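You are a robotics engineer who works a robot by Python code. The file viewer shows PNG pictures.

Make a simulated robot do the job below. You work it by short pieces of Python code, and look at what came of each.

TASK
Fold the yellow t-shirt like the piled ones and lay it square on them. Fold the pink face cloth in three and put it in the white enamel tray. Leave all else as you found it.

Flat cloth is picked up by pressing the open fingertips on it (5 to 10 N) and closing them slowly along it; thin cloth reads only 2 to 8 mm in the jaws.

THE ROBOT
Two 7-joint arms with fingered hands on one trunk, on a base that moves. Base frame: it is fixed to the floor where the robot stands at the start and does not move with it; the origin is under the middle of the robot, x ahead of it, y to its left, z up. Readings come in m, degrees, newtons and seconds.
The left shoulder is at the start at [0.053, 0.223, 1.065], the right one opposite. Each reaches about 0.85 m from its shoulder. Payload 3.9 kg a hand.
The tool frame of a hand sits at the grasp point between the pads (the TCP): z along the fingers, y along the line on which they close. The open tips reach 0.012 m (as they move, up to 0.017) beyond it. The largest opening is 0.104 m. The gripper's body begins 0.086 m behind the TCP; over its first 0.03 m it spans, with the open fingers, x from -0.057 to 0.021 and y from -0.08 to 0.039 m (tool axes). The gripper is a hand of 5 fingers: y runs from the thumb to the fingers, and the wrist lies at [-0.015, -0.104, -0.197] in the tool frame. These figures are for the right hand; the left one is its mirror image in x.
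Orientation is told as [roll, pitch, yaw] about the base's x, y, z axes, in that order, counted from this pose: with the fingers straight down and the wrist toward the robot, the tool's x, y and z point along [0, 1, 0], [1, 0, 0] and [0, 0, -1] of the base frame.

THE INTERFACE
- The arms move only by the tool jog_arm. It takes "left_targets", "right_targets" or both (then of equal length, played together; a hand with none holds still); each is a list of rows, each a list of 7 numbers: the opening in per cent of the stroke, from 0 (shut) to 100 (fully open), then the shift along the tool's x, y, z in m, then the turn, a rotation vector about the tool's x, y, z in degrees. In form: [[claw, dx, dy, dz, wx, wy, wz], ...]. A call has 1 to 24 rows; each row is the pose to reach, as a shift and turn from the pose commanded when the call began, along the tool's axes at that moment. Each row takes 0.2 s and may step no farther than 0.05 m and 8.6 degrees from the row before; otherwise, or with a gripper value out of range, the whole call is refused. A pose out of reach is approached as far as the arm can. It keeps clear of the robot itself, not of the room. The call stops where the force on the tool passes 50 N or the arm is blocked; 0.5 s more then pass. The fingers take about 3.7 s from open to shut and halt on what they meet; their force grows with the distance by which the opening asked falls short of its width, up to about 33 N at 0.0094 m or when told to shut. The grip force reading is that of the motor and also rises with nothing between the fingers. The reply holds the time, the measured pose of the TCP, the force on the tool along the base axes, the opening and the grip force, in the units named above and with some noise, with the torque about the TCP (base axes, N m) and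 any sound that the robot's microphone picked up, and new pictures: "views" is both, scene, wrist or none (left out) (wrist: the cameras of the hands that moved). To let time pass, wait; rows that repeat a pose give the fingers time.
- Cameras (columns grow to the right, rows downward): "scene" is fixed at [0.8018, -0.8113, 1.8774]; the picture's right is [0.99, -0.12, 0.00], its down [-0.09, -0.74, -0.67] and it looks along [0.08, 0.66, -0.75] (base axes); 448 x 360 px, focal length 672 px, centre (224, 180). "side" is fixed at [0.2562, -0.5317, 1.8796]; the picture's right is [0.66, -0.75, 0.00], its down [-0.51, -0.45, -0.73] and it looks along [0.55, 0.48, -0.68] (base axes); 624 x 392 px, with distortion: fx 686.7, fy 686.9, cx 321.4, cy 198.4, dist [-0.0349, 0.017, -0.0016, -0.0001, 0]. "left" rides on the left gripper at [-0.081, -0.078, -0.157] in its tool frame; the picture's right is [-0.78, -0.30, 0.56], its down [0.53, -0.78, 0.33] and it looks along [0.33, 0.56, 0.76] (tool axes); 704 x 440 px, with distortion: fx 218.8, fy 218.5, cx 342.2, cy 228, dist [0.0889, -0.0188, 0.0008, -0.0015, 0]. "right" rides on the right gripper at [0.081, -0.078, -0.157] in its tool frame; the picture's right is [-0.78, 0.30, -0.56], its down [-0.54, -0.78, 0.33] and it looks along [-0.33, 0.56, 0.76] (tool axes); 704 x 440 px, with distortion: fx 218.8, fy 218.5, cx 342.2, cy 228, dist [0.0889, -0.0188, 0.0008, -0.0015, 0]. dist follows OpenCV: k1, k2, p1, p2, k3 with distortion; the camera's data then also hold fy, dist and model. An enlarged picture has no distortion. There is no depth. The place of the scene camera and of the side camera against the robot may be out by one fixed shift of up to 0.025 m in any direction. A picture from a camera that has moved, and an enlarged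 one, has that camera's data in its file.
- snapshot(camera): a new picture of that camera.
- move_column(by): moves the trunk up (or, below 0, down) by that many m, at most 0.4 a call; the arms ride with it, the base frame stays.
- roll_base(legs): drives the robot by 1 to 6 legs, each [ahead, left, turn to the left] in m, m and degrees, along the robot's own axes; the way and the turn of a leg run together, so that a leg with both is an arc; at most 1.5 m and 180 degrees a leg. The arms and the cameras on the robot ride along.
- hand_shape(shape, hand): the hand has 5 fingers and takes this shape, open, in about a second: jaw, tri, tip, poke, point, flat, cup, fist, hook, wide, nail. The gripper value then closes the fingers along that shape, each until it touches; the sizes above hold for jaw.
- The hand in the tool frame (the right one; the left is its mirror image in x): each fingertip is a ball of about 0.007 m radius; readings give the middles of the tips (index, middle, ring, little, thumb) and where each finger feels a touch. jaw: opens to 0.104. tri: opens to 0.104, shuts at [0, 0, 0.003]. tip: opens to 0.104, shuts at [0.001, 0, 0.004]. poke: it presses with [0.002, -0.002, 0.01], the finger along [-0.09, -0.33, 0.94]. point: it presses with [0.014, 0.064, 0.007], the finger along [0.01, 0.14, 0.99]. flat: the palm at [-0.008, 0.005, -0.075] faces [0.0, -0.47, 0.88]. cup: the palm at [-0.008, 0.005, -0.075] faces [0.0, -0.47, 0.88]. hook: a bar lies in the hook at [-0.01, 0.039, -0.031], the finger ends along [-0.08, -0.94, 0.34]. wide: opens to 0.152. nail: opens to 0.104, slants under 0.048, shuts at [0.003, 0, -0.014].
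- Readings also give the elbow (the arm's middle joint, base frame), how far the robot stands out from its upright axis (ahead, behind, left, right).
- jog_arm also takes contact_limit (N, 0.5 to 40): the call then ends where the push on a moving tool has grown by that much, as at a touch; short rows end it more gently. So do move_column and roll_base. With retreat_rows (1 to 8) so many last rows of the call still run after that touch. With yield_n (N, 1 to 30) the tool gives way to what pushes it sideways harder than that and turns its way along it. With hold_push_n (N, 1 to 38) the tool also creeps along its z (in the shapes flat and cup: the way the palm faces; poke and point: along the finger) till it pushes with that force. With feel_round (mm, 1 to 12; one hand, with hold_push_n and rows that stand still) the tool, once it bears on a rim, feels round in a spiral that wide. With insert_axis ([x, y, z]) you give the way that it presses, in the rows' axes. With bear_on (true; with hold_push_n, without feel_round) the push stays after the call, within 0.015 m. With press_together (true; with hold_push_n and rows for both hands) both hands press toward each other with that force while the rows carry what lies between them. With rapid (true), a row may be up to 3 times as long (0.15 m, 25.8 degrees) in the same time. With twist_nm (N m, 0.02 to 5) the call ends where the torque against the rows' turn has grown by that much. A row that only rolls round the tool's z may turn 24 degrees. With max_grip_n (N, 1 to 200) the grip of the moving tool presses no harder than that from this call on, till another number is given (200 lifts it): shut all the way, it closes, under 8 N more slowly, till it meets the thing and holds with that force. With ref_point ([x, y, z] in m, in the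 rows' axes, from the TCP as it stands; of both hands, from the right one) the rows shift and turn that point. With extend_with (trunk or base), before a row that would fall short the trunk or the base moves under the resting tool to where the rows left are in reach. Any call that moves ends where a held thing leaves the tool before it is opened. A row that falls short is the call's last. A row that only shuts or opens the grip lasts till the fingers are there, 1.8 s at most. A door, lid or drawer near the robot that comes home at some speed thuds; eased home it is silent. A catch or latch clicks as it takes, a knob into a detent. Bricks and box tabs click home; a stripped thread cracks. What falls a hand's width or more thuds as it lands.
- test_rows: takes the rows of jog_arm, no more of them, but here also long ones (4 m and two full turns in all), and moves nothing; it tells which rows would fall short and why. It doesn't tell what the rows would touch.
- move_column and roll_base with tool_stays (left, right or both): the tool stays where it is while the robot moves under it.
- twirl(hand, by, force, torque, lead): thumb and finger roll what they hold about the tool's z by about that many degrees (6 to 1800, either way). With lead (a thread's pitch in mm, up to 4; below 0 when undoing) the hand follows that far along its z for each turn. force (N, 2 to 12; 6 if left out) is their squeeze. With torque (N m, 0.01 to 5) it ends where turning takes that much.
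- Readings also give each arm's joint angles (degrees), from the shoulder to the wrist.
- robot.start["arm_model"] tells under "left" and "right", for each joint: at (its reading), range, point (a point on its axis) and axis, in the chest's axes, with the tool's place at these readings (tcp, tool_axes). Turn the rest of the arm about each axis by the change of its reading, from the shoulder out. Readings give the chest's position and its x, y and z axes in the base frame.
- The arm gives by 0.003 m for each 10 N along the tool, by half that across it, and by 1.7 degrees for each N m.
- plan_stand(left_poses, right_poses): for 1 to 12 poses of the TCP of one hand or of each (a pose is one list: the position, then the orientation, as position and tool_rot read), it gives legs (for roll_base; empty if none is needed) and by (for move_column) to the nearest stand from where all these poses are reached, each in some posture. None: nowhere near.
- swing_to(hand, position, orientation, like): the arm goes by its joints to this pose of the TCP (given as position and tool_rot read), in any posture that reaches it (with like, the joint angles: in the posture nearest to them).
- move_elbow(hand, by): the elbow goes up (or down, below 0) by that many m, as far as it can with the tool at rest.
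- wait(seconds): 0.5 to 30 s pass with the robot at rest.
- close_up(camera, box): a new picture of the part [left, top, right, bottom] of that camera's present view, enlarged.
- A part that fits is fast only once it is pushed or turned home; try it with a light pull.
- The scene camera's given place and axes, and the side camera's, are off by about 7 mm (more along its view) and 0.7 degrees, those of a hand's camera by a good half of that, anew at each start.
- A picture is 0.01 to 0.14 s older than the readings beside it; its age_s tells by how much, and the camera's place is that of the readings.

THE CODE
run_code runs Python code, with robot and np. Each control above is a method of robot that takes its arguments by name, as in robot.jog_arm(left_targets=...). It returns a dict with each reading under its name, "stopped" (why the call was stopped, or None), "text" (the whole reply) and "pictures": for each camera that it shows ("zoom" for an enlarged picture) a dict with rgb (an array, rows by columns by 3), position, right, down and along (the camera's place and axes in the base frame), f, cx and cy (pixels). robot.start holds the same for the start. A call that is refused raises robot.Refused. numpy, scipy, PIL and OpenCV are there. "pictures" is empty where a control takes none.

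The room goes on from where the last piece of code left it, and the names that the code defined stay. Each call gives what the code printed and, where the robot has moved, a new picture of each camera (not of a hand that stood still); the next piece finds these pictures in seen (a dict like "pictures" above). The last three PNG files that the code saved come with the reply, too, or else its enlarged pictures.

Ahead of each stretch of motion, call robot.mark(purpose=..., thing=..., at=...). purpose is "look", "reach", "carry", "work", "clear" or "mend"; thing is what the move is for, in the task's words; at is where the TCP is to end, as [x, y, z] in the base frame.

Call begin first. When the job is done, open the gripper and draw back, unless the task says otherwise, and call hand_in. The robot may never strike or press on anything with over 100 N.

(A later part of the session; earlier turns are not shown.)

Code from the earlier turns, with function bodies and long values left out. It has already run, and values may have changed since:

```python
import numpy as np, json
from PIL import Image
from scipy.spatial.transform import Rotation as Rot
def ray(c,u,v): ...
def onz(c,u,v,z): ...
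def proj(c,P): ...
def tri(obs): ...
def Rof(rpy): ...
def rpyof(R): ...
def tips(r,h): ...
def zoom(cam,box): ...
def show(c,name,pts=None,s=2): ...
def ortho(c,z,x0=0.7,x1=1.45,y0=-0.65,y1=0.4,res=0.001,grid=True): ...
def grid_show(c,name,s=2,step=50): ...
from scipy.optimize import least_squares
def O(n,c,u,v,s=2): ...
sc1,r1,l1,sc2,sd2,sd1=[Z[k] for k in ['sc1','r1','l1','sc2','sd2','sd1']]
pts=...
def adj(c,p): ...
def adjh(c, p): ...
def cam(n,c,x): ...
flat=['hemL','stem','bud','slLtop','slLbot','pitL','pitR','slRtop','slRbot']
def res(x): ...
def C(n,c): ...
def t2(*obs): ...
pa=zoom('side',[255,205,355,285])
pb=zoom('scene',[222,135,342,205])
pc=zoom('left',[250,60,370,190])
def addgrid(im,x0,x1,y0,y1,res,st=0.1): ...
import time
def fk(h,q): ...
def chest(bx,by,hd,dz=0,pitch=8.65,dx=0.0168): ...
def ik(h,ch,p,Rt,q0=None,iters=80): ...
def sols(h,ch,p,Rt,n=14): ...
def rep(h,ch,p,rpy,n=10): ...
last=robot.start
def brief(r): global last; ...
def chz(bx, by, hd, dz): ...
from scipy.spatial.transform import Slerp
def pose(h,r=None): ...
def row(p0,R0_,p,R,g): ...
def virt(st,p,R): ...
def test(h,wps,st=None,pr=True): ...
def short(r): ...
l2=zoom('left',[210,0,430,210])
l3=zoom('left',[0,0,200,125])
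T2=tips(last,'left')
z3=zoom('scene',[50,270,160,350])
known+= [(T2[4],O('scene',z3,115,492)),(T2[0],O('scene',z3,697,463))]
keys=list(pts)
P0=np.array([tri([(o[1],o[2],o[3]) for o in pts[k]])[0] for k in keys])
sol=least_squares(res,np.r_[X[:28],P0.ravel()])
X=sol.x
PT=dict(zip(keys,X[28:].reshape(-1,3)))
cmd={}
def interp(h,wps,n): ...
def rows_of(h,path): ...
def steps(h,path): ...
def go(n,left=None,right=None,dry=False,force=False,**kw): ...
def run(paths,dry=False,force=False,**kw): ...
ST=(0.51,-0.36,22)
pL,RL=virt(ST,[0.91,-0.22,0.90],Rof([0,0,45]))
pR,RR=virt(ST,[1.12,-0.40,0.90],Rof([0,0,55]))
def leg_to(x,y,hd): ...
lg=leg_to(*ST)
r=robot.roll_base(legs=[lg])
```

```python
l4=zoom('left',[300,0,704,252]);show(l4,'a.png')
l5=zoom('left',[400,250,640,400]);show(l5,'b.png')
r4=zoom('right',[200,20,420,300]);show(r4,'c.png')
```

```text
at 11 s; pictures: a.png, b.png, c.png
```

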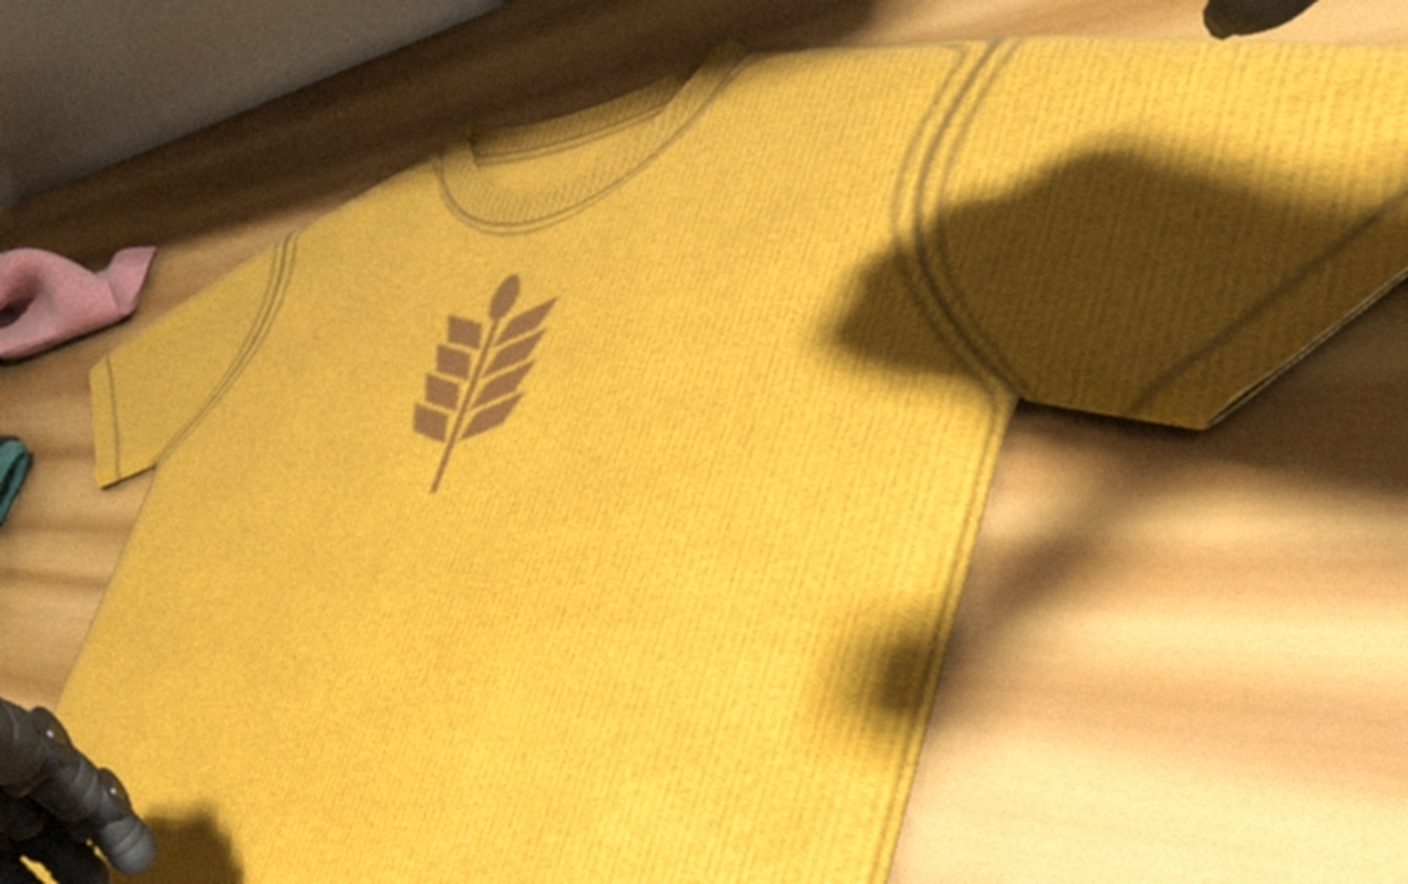

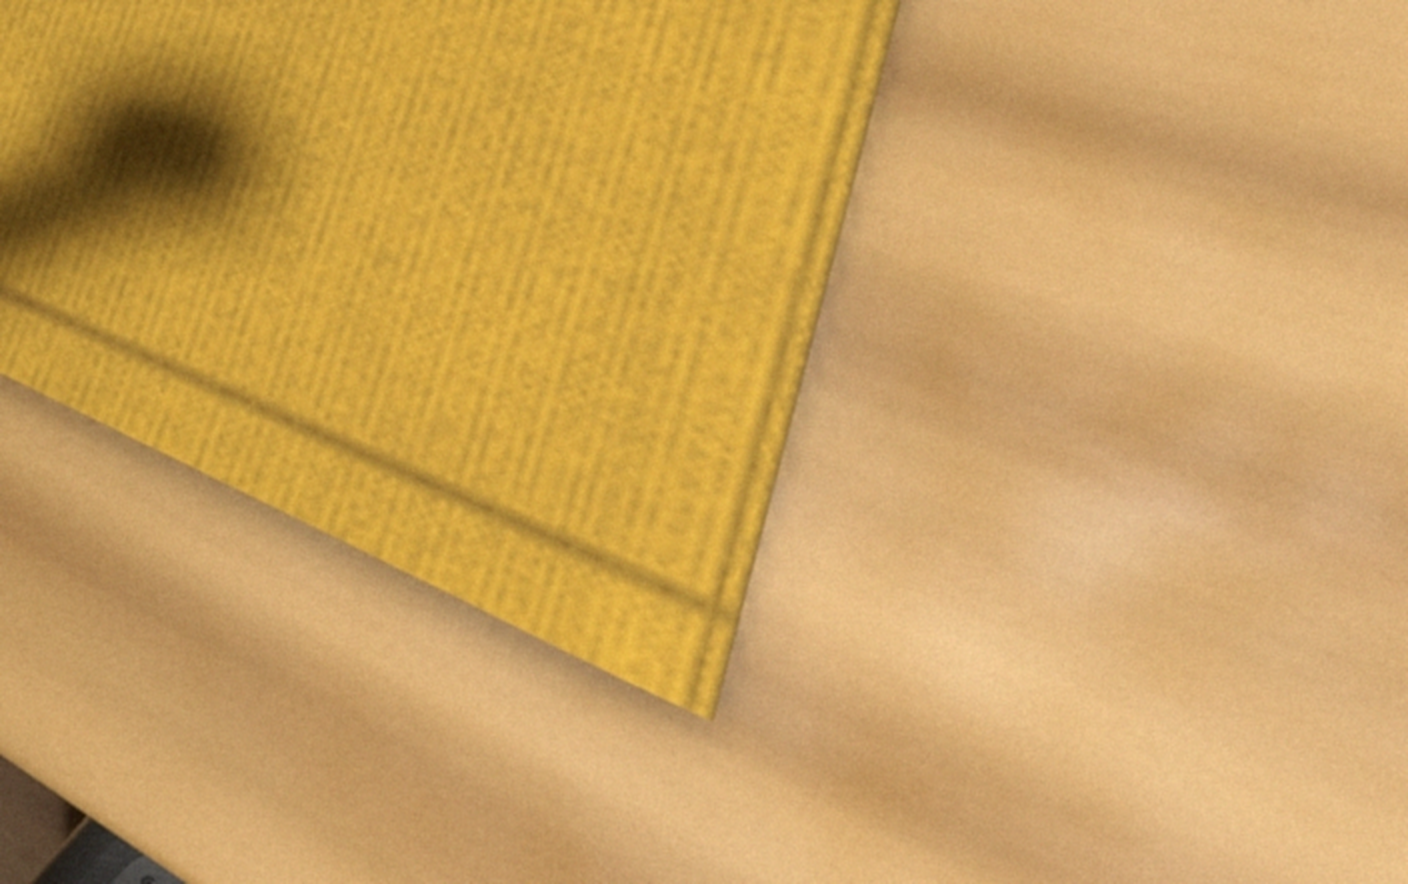

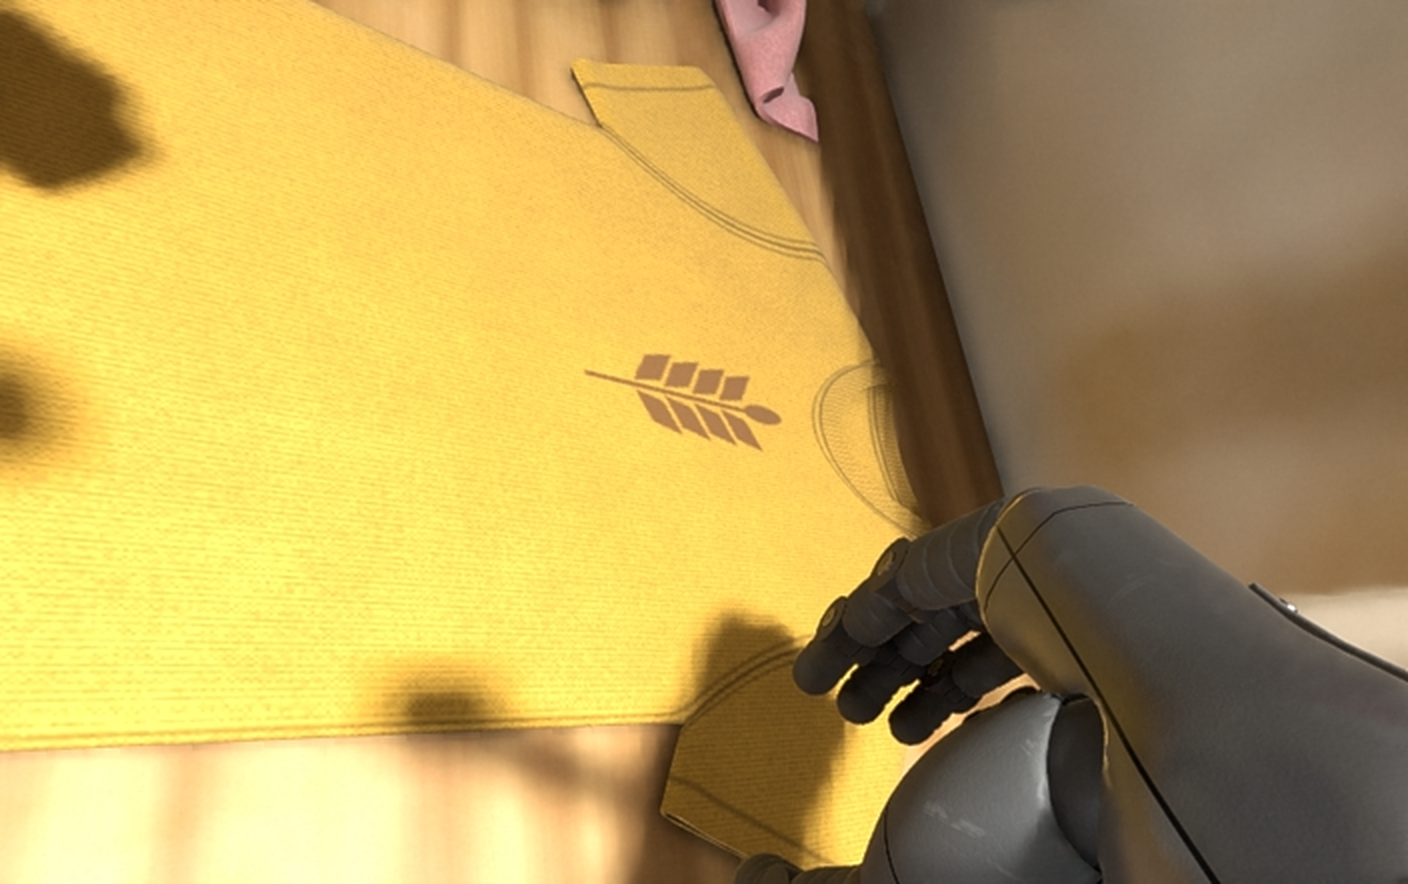

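```python
pts['stem']+= [O('left',l4,433,492),O('right',r4,585,372)]
pts['bud']+= [O('left',l4,505,297),O('right',r4,763,415)]
pts['slLtop']+= [O('left',l4,89,374),O('right',r4,699,67)]
pts['slLbot']+= [O('left',l4,101,486),O('right',r4,573,62)]
pts['pitL']+= [O('left',l4,157,464),O('right',r4,601,126)]
pts['pitR']+= [O('left',l4,1022,397),O('right',r4,684,722)]
pts['slRbot']+= [O('left',l4,1207,428),O('right',r4,662,813)]
pts['hemR']+= [O('left',l5,713,720)]
pts['pinkC']+= [O('left',l4,156,247),O('right',r4,818,142)]
pts['shR']=[O('left',l4,1008,40),O('side',sd1,1037,401)];flat.append('shR')
pts['shL']=[O('left',l4,290,235),O('side',sd1,592,143),O('right',r4,819,252)];flat.append('shL')
pts['nkR']=[O('left',l4,750,56),O('side',sd1,936,296)];flat.append('nkR')
pts['nkL']=[O('left',l4,440,152),O('side',sd1,733,180)];flat.append('nkL')
keys=list(pts)
P0=np.array([tri([(o[1],o[2],o[3]) for o in pts[k]])[0] for k in keys])
sol=least_squares(res,np.r_[X[:28],P0.ravel()],loss='soft_l1');X=sol.x;ZT=X[27]
print(sol.cost,X[:24].reshape(4,6).round(4),X[24:28].round(4))
PT=dict(zip(keys,X[28:].reshape(-1,3)))
for k in keys: print(k,PT[k].round(4))
for nm,n,c,u,v in [('hemR','left',l5,713,720),('stem','left',l4,433,492),('stem','right',r4,585,372),('pitR','right',r4,684,722),('pitR','left',l4,1022,397)]:
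    print(nm,n,onz(C(n,c),u/2,v/2,ZT+0.005).round(4))
def views(z=None,box=(0.78,1.42,-0.52,0.38),res=0.001,cams=('left','right','scene'),src=None):
    for n,f in zip(cams,'abc'):
        c=(src or seen)[n]
        Image.fromarray(ortho(C(n,c),ZT+0.005 if z is None else z,*box,res)).save(f+'.png')
views(cams=('left','right'))
```

```text
39.185729111376645 [[ 0.0002 -0.0053  0.0023 -0.0005 -0.0035  0.0006]
 [ 0.0011  0.0059 -0.0014  0.006   0.0035  0.0047]
 [ 0.0015 -0.0017 -0.0056  0.0058  0.0075 -0.0062]
 [-0.0063  0.0008  0.0007 -0.0116  0.0007  0.0006]] [0.0179 0.0015 0.0076 0.779 ]
hemL [ 0.8908 -0.0137  0.783 ]
stem [ 1.1214 -0.1859  0.7843]
bud [ 1.2192 -0.1882  0.784 ]
slLtop [1.2256 0.0689 0.786 ]
slLbot [1.1385 0.0172 0.7845]
pitL [ 1.1507 -0.0192  0.7828]
pitR [ 1.1431 -0.3543  0.7832]
slRtop [ 1.2147 -0.447   0.7844]
slRbot [ 1.1268 -0.3897  0.7848]
tabFL [0.8367 0.3596 0.7784]
shelfFL [1.2087 0.0645 1.1196]
shelfFLb [1.209  0.0648 1.1027]
pinkC [1.3188 0.0577 0.7845]
tabBL [1.4333 0.3463 0.7762]
hemR [ 0.8812 -0.3443  0.7843]
shR [ 1.2865 -0.3327  0.7839]
shL [ 1.2937 -0.0512  0.7849]
nkR [ 1.3188 -0.2561  0.7836]
nkL [ 1.3227 -0.1276  0.7836]
hemR left [ 0.8812 -0.3451  0.784 ]
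stem left [ 1.1218 -0.1851  0.784 ]
stem right [ 1.1213 -0.1864  0.784 ]
pitR right [ 1.1428 -0.3547  0.784 ]
pitR left [ 1.1424 -0.3543  0.784 ]
at 11 s; pictures: a.png, b.png
```

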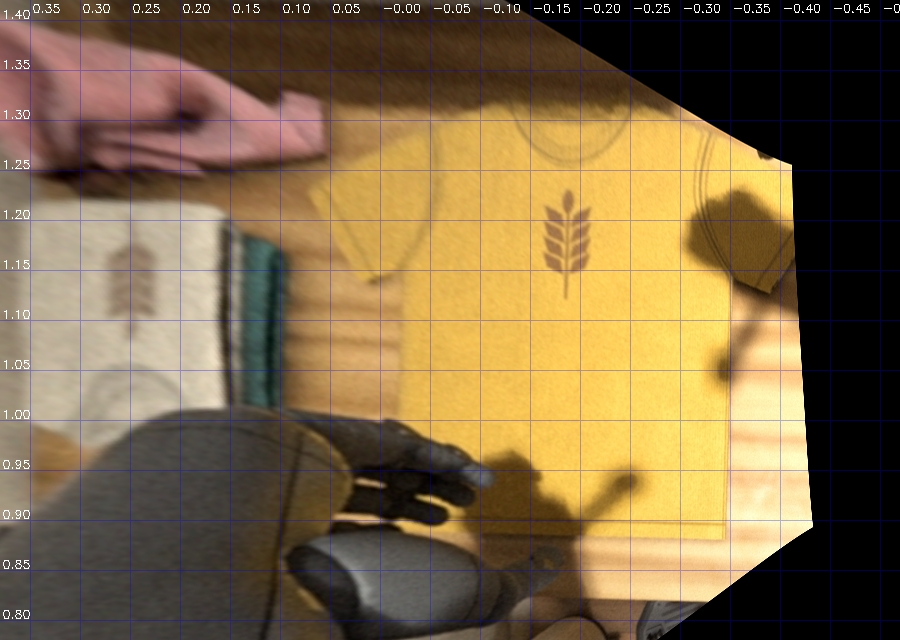

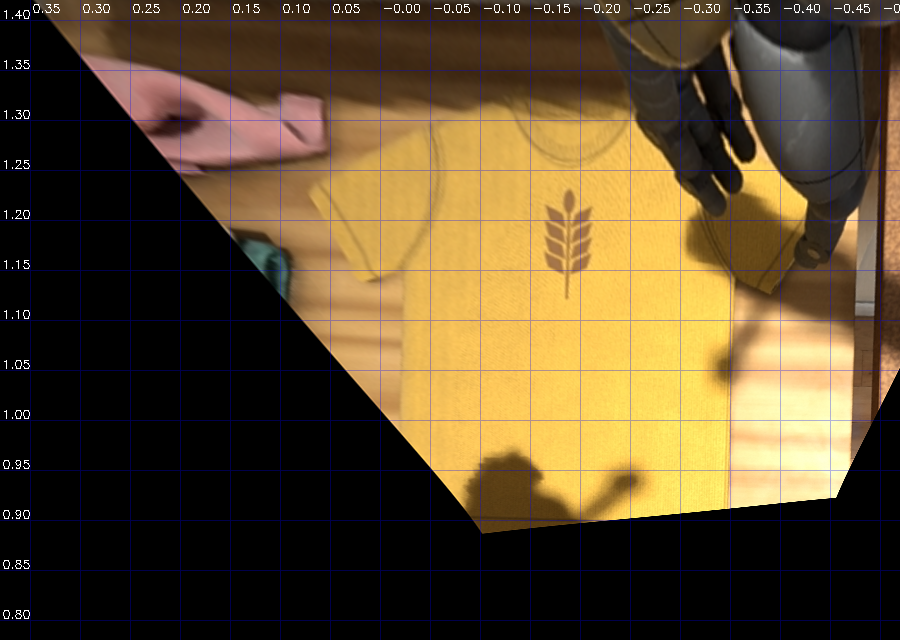

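```python
print('pile',t2(('side',pa,853,583,2),('scene',pb,213,515,2),('left',pc,870,458,2)),t2(('side',pa,264,190,2),('scene',pb,132,77,2),('left',pc,508,770,2)))
robot.mark(purpose='reach',thing='yellow t-shirt',at=[1.285,-0.280,0.812])
Lw=[([0.911,-0.25,0.84],[0,0,55],45),([0.912,-0.269,0.812],[0,0,65],45)]
Rw=[([1.16,-0.36,0.83],[0,0,62],45),([1.285,-0.280,0.812],[0,0,74],45)]
r=go([5,7],left=Lw,right=Rw)
```

```text
pile (array([0.9909, 0.0962, 0.8146]), [0.0004, 0.0004, 0.0006]) (array([0.9916, 0.2725, 0.8165]), [0.0002, 0.0005, 0.0004])
t 14.6 stopped: None
  left [0.9117, -0.269, 0.8123] [0.3, -0.1, 64.9] F [-0.3, 0.5, 0.1] w 0.0462 g 0.0 q [119.6, -8.1, -97.0, 102.9, 84.5, -110.7, 149.6] el [0.811, -0.063, 1.07]
  right [1.2852, -0.2796, 0.8122] [0.2, 0.0, 74.0] F [-0.3, -0.1, -0.2] w 0.0451 g 0.0 q [100.5, 22.6, -65.2, 32.0, 94.4, -72.3, -46.7] el [0.997, -0.516, 0.975]
  base [0.5054, -0.359, 22.4] chest [0.5524, -0.3425, 0.9985] pitch 14.9 out [0.82, 0.44, 0.28, 0.4] trunk [-0.122, 0.27]
   left joints allow a turn about the tool's z of [300.0, -30.0]
   right joints allow a turn about the tool's z of [120.0, 0.0]
   stops so far 1
at 15 s; pictures: scene, right, left, side
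```

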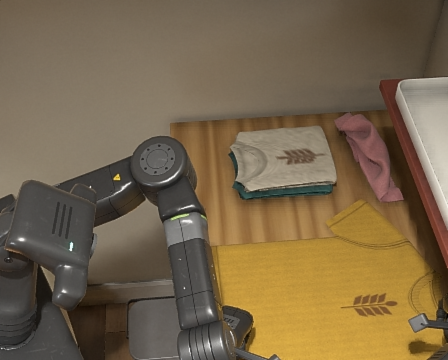

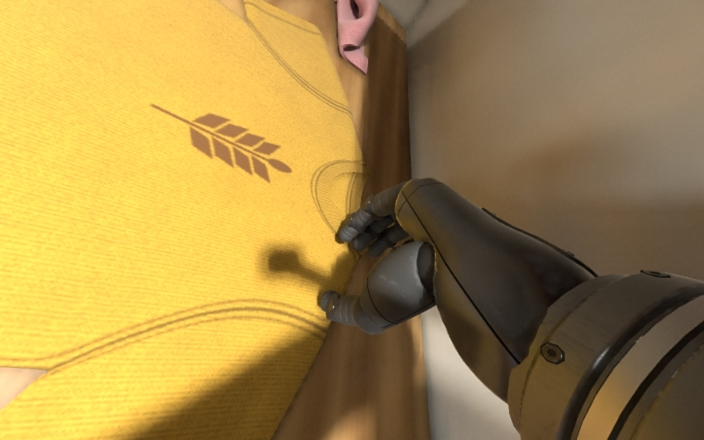

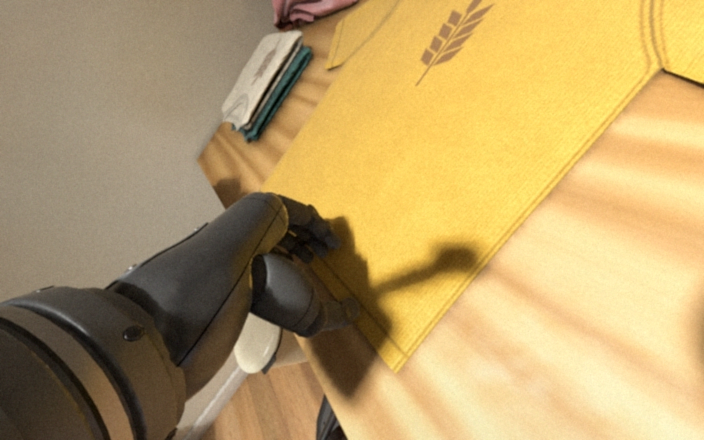

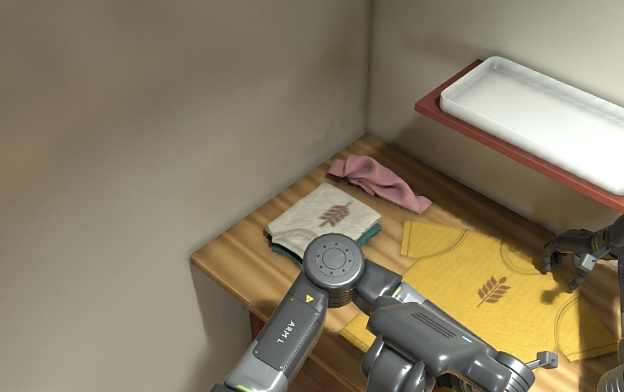

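```python
robot.mark(purpose='reach',thing='yellow t-shirt',at=[1.285,-0.280,0.793])
rows=[[45,0,0,d,0,0,0] for d in [0.006,0.011,0.015,0.018,0.021,0.024,0.027]]
r=robot.jog_arm(left_targets=rows,right_targets=rows,contact_limit=3);brief(r)
print(tips(r,'left').round(4),tips(r,'right').round(4))
```

```text
t 16.4 stopped: stopped in row 6 (left hand): the force on the tool changed by as much as was asked; the commanded pose now lies on the row's line, as far along as the tool got
  left [0.9119, -0.2693, 0.7937] [0.3, -0.1, 64.9] F [-0.2, 0.4, 1.8] w 0.0464 g 0.0 q [118.7, -8.7, -99.4, 103.0, 83.5, -108.8, 150.6] el [0.814, -0.065, 1.062]
  right [1.2856, -0.2799, 0.7934] [0.2, 0.0, 74.0] F [-0.1, 0.2, 0.1] w 0.046 g 0.0 q [98.7, 22.8, -64.6, 32.4, 93.9, -70.9, -47.3] el [0.997, -0.517, 0.964]
  base [0.5055, -0.359, 22.4] chest [0.5526, -0.3423, 0.9975] pitch 15.0 out [0.82, 0.44, 0.28, 0.4] trunk [-0.121, 0.27]
   left joints allow a turn about the tool's z of [300.0, -30.0]
   right joints allow a turn about the tool's z of [120.0, 0.0]
   stops so far 1
   stopped in row 6 (left hand) the force on the tool changed by as much as was asked; the commanded pose now lies on the row's line, as far along as the tool got
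[[ 0.9293 -0.245   0.7897]
 [ 0.9153 -0.2374  0.7895]
 [ 0.9005 -0.2303  0.7942]
 [ 0.8873 -0.2205  0.8063]
 [ 0.8991 -0.297   0.7908]] [[ 1.2884 -0.2493  0.7892]
 [ 1.3043 -0.2544  0.7895]
 [ 1.3202 -0.258   0.7933]
 [ 1.3361 -0.2606  0.8052]
 [ 1.2773 -0.3098  0.7905]]
at 16 s; pictures: scene, right, left, side
```

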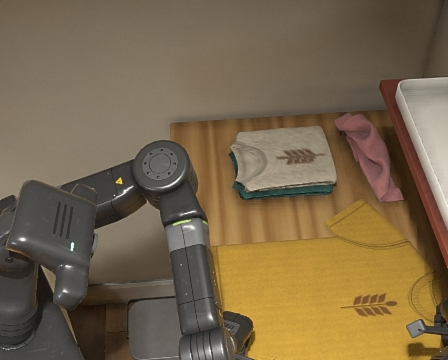

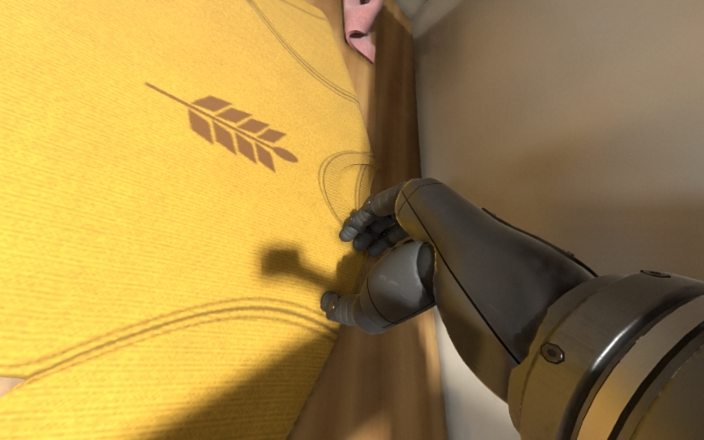

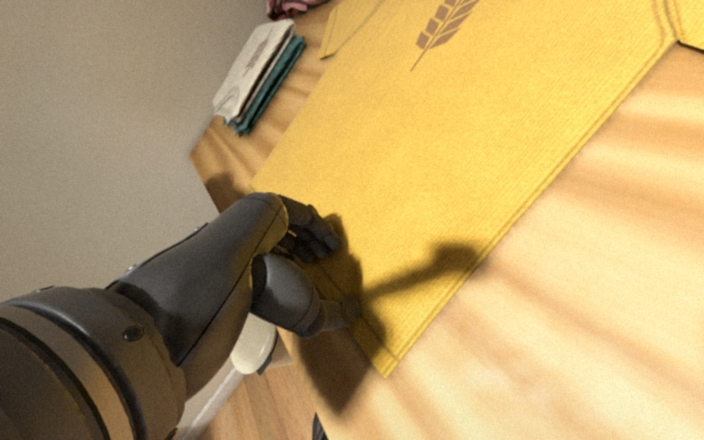

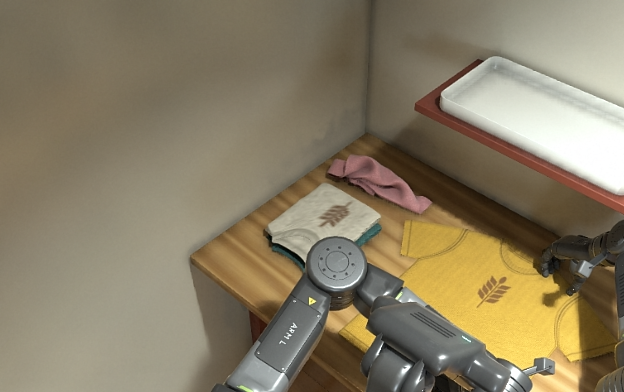

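```python
robot.mark(purpose='work',thing='yellow t-shirt',at=[1.285,-0.280,0.792])
gs=[45]*4+list(np.linspace(45,0,12)[1:])+[0,0]
rows=[[float(g),0,0,0,0,0,0] for g in gs]
t0=time.time()
r=robot.jog_arm(left_targets=rows,right_targets=rows,hold_push_n=7);brief(r);print(time.time()-t0)
cmd['left']=cmd['right']=0
print(r['text'])
show(zoom('left',[240,170,440,370]),'a.png',s=1.5);show(zoom('right',[250,170,450,370]),'b.png',s=1.5)
```

```text
t 23.0 stopped: None
  left [0.9114, -0.2692, 0.7925] [-0.2, -0.1, 64.9] F [0.0, 1.0, 8.8] w 0.0036 g 33.0 q [118.3, -8.6, -99.5, 103.1, 82.9, -108.7, 150.8] el [0.814, -0.064, 1.06]
  right [1.2846, -0.2791, 0.7915] [0.0, -0.3, 74.0] F [-2.0, -0.8, 7.7] w 0.0061 g 33.5 q [98.2, 22.7, -64.2, 32.3, 93.8, -70.5, -47.6] el [0.997, -0.516, 0.961]
  base [0.5054, -0.359, 22.4] chest [0.5508, -0.3428, 0.9977] pitch 14.9 out [0.81, 0.44, 0.28, 0.4] trunk [-0.121, 0.27]
   left_mean force [0.45, 0.8, 6.63]
   right_mean force [-0.56, 0.45, 6.63]
   left joints allow a turn about the tool's z of [300.0, -30.0]
   right joints allow a turn about the tool's z of [120.0, 0.0]
   stops so far 1
42.786195278167725
time: 23.0
left_position: [0.9114, -0.2692, 0.7925]
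left_tool_rot: [-0.2, -0.1, 64.9]
left_force: [0.0, 1.0, 8.8]
left_mean force: [0.45, 0.8, 6.63]
left_ft_torque: [0.02, -0.13, -0.03]
left_width: 0.0036
left_grip_force: 33.0
left_shape: jaw
left_fingertips: [[-0.006, 0.0095, 0.0027], [0.012, 0.008, 0.0019], [0.0268, 0.0049, -0.0005], [0.0424, 0.0061, -0.0121], [-0.0003, -0.0003, 0.0004]]
left_joint angles: [118.3, -8.6, -99.5, 103.1, 82.9, -108.7, 150.8]
left_elbow: [0.814, -0.064, 1.06]
right_position: [1.2846, -0.2791, 0.7915]
right_tool_rot: [0.0, -0.3, 74.0]
right_force: [-2.0, -0.8, 7.7]
right_mean force: [-0.56, 0.45, 6.63]
right_ft_torque: [0.05, -0.08, -0.03]
right_width: 0.0061
right_grip_force: 33.5
right_shape: jaw
right_fingertips: [[0.0069, 0.0083, 0.0036], [-0.0105, 0.0125, 0.0029], [-0.0271, 0.0061, 0.0008], [-0.0436, 0.0083, -0.0117], [-0.0028, 0.0007, -0.0016]]
right_joint angles: [98.2, 22.7, -64.2, 32.3, 93.8, -70.5, -47.6]
right_elbow: [0.997, -0.516, 0.961]
left joints allow a turn about the tool's z of: [300.0, -30.0]
right joints allow a turn about the tool's z of: [120.0, 0.0]
trunk travel left (down, up): [-0.121, 0.27]
robot x, y, heading: [0.5054, -0.359, 22.4]
stands out: [0.81, 0.44, 0.28, 0.4]
chest position: [0.5508, -0.3428, 0.9977]
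chest axes: [[0.8925, 0.3712, -0.2564], [-0.3837, 0.9234, 0.0012], [0.2372, 0.0973, 0.9666]]
stops so far: 1
at 23 s; pictures: scene, right, left, side, a.png, b.png
```

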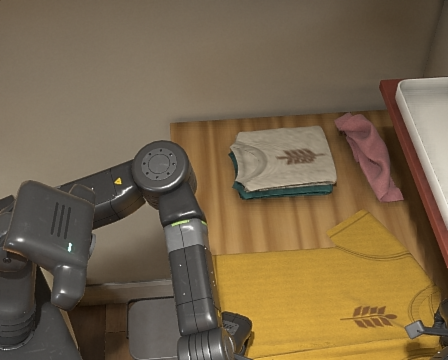

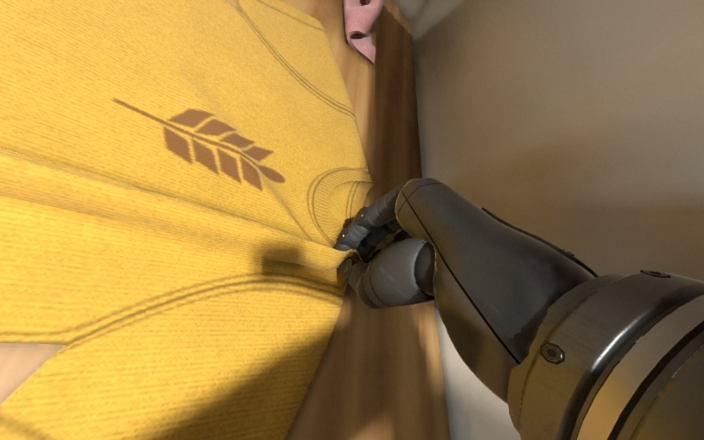

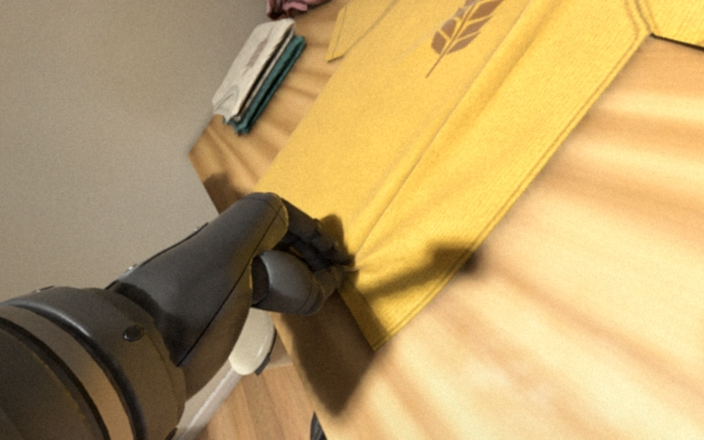

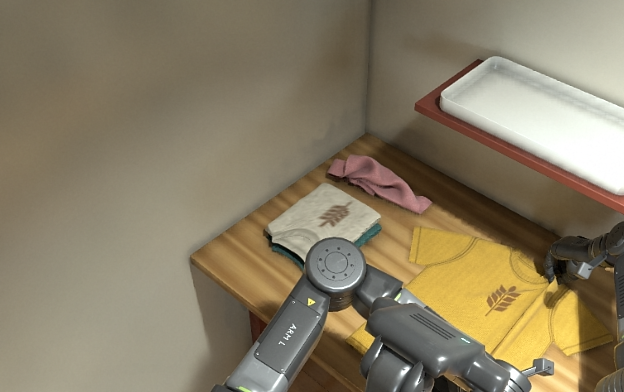

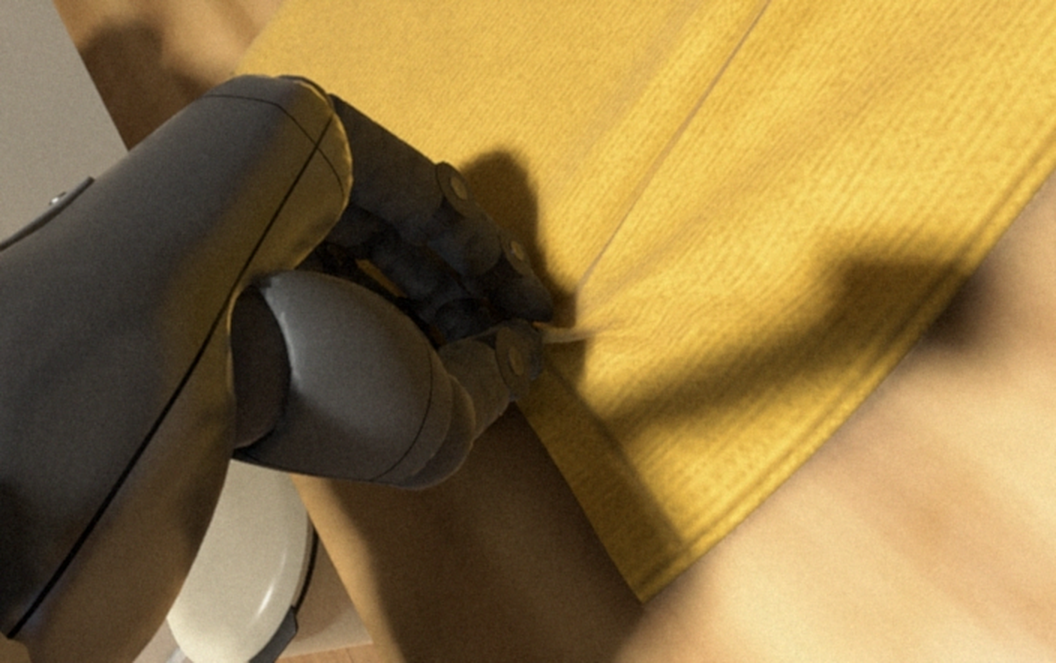

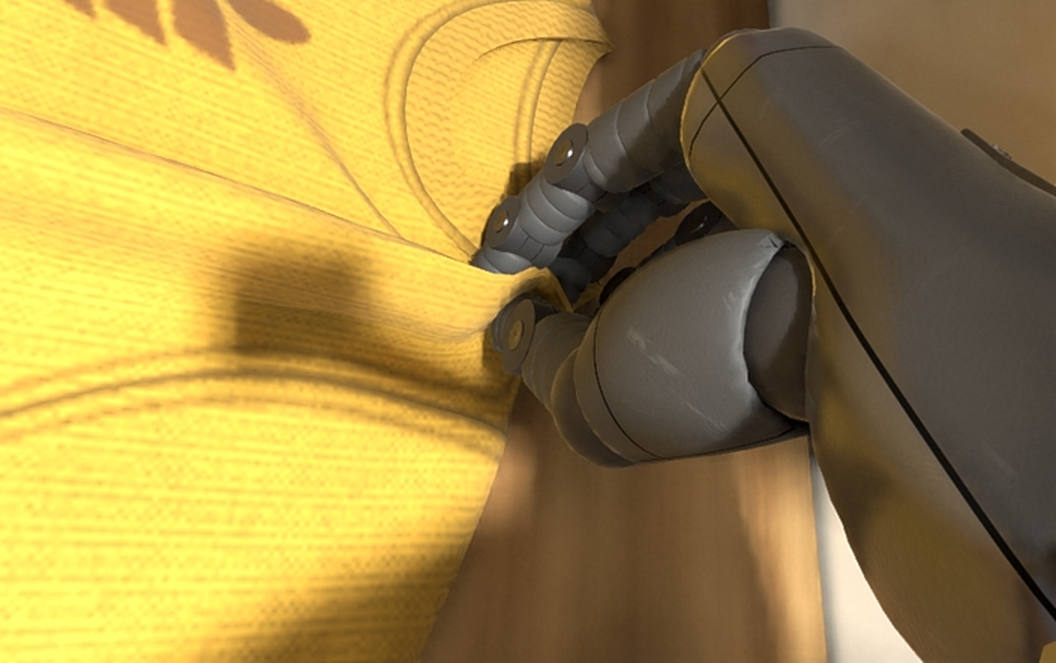

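```python
ST2=(0.46,-0.31,5)
def both_from(ST2,p,rpy):
    return virt(ST2,p,Rof(rpy))
hL=both_from(ST2,[0.88,0.0,1.105],[0,-15,-20]);hR=both_from(ST2,[0.872,-0.37,1.115],[0,-15,5])
print(hL[0],rpyof(hL[1]),hR[0],rpyof(hR[1]))
Lw=[([0.905,-0.262,0.83],[0,0,63],0),([0.87,-0.17,0.89],[0,0,40],0),([0.85,-0.04,1.0],[0,-5,15],0),(hL[0],hL[1],0)]
Rw=[([1.274,-0.285,0.818],[0,0,72],0),([1.18,-0.355,0.83],[0,0,48],0),([1.05,-0.345,0.98],[0,-5,32],0),(hR[0],hR[1],0)]
N=[3,6,7,7]
go(N,left=Lw,right=Rw,dry=True)
a=interp('left',Lw,N);b=interp('right',Rw,N)
print([round(float(np.linalg.norm(p[0]-q[0])),3) for p,q in zip(a,b)])
for h,w,y in [('left',Lw,0.0),('right',Rw,-0.37)]:
    wp=[(p,R) for p,R,g in w]
    yaw=-20 if h=='left' else 0
    wp+=[virt(ST2,[1.03,y,1.0],Rof([0,-8,yaw])),virt(ST2,[1.2,y,0.81],Rof([0,0,yaw]))]
    print(short(test(h,wp,None,False)))
```

```text
[0.81347829 0.06241163 1.105     ] [-3.97569335e-16 -1.50000000e+01 -2.60000000e+00] [ 0.91648946 -0.29304961  1.115     ] [-1.59027734e-15 -1.50000000e+01  2.24000000e+01]
steps {'left': (np.float64(0.0258), np.float64(3.83)), 'right': (np.float64(0.0334), np.float64(4.0))}
every row is in reach
[0.373, 0.372, 0.37, 0.367, 0.364, 0.362, 0.363, 0.365, 0.366, 0.364, 0.362, 0.361, 0.36, 0.361, 0.362, 0.365, 0.368, 0.37, 0.372, 0.372, 0.372, 0.371, 0.37]
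every row is in reach
every row is in reach
at 23 s; pictures: scene, side
```

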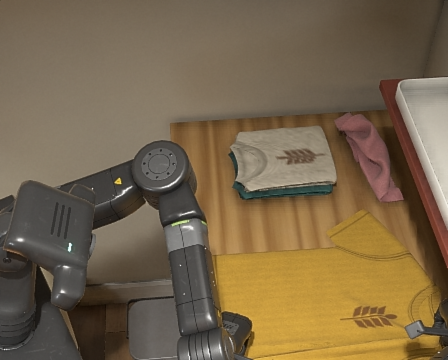

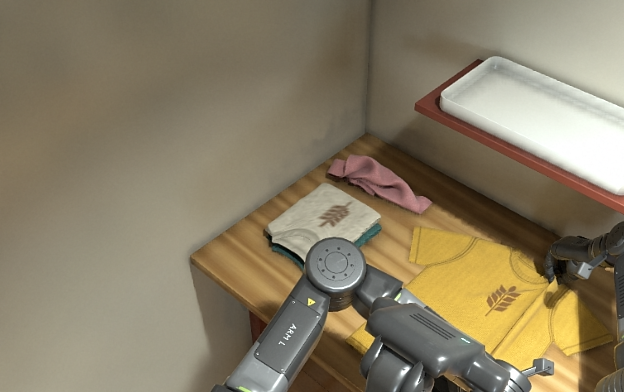

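```python
robot.mark(purpose='work',thing='yellow t-shirt',at=[float(v) for v in hR[0]])
pathL,pathR=a,b
r=run({'left':pathL[:10],'right':pathR[:10]})
```

```text
t 26.3 stopped: None
  left [0.8661, -0.1518, 0.9004] [0.3, -0.7, 36.7] F [0.1, 0.1, 0.1] w 0.0023 g 33.2 q [135.3, 24.1, -93.4, 130.1, 84.1, -97.6, 117.4] el [0.7, 0.087, 1.143]
  right [1.1624, -0.3546, 0.8343] [-0.2, -0.4, 45.8] F [-0.6, 0.5, -0.4] w 0.0036 g 32.8 q [95.2, 55.8, -68.8, 99.5, 74.2, -68.5, 19.8] el [0.953, -0.698, 0.962]
  base [0.5055, -0.359, 22.4] chest [0.5518, -0.3422, 0.9975] pitch 14.9 out [0.66, 0.44, 0.4, 0.56] trunk [-0.121, 0.27]
   left joints allow a turn about the tool's z of [270.0, -110.0]
   right joints allow a turn about the tool's z of [180.0, -110.0]
   stops so far 1
at 27 s; pictures: scene, right, left, side
```

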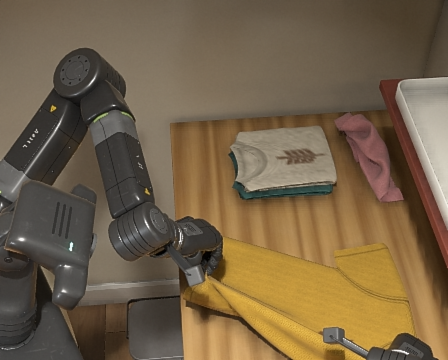

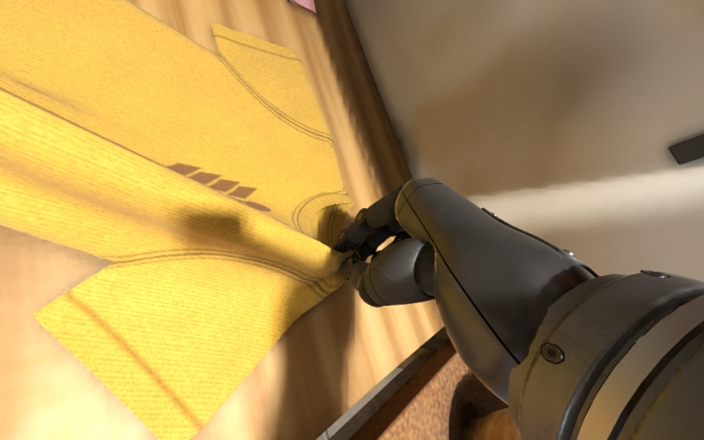

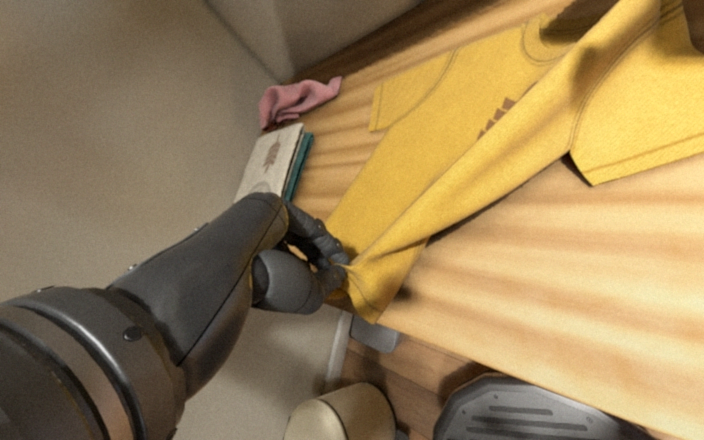

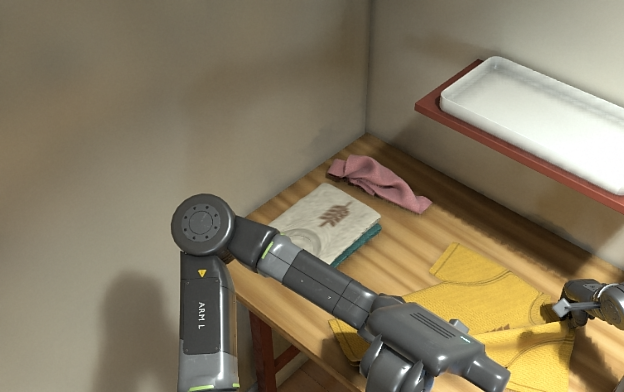

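```python
r=run({'left':pathL[10:],'right':pathR[10:]})
print(r['left_fingertips'],r['right_fingertips'])
```

```text
t 30.5 stopped: None
  left [0.8134, 0.0644, 1.1028] [-0.7, -15.2, -2.6] F [-0.6, 0.3, -0.3] w 0.0021 g 32.9 q [141.2, 72.3, -73.2, 112.5, 103.6, -82.8, 23.6] el [0.466, 0.197, 1.062]
  right [0.9155, -0.2907, 1.1152] [-0.3, -15.0, 22.7] F [-0.1, 0.8, 0.0] w 0.0036 g 33.7 q [149.0, 35.0, -71.4, 119.1, 91.1, -105.5, 83.0] el [0.917, -0.617, 1.187]
  base [0.5055, -0.359, 22.4] chest [0.5501, -0.3408, 0.9975] pitch 14.9 out [0.49, 0.44, 0.6, 0.47] trunk [-0.121, 0.27]
   left joints allow a turn about the tool's z of [110.0, -100.0]
   right joints allow a turn about the tool's z of [60.0, -180.0]
   stops so far 1
[[-0.0067, 0.0083, 0.0048], [0.0107, 0.0079, 0.0032], [0.027, 0.0044, -0.0002], [0.0433, 0.0052, -0.0125], [-0.0003, -0.0003, 0.0004]] [[0.0072, 0.0076, 0.0041], [-0.0113, 0.013, 0.0035], [-0.0268, 0.0051, 0.0004], [-0.0433, 0.0056, -0.0124], [-0.0042, 0.0003, -0.0014]]
at 31 s; pictures: scene, right, left, side
```

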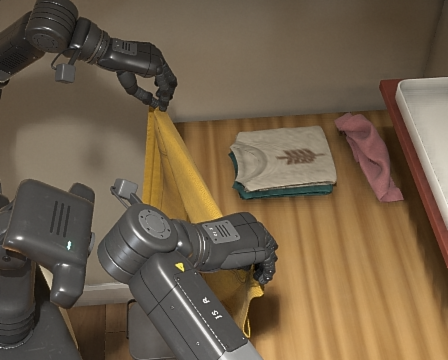

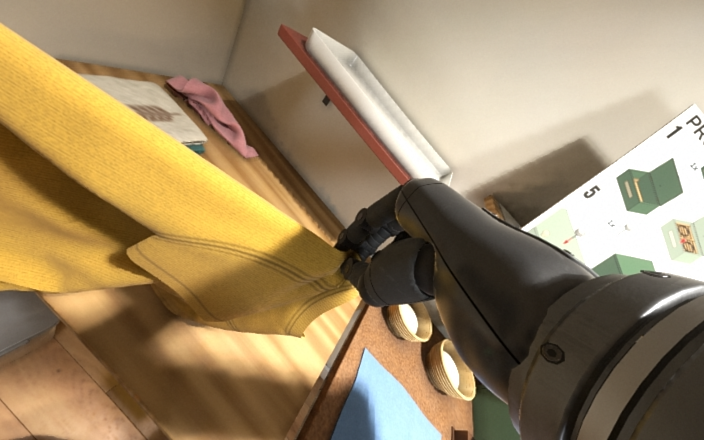

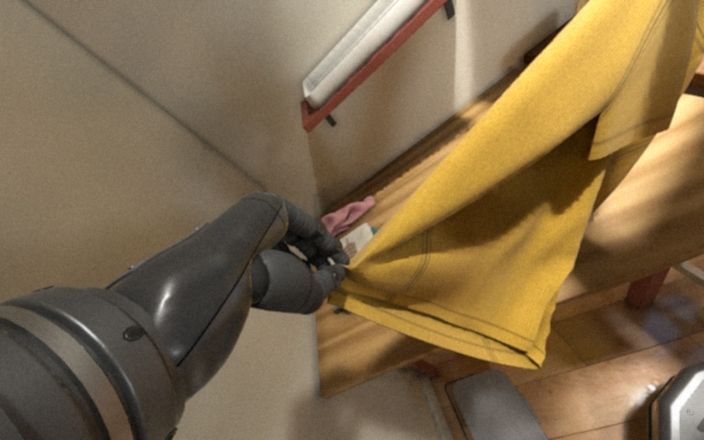

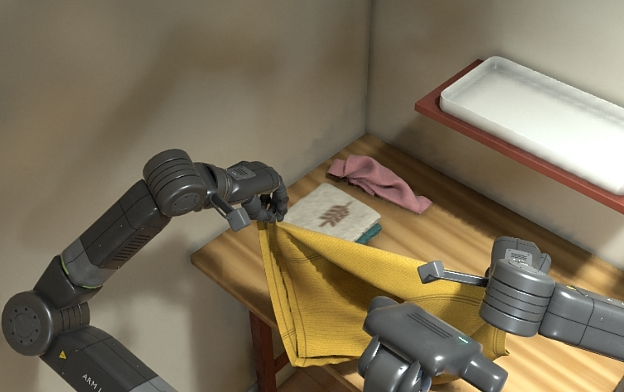

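```python
show(zoom('left',[300,150,640,400]),'a.png')
show(zoom('side',[230,190,430,385]),'b.png')
show(zoom('scene',[120,85,290,345]),'c.png')
```

```text
at 32 s; pictures: a.png, b.png, c.png
```

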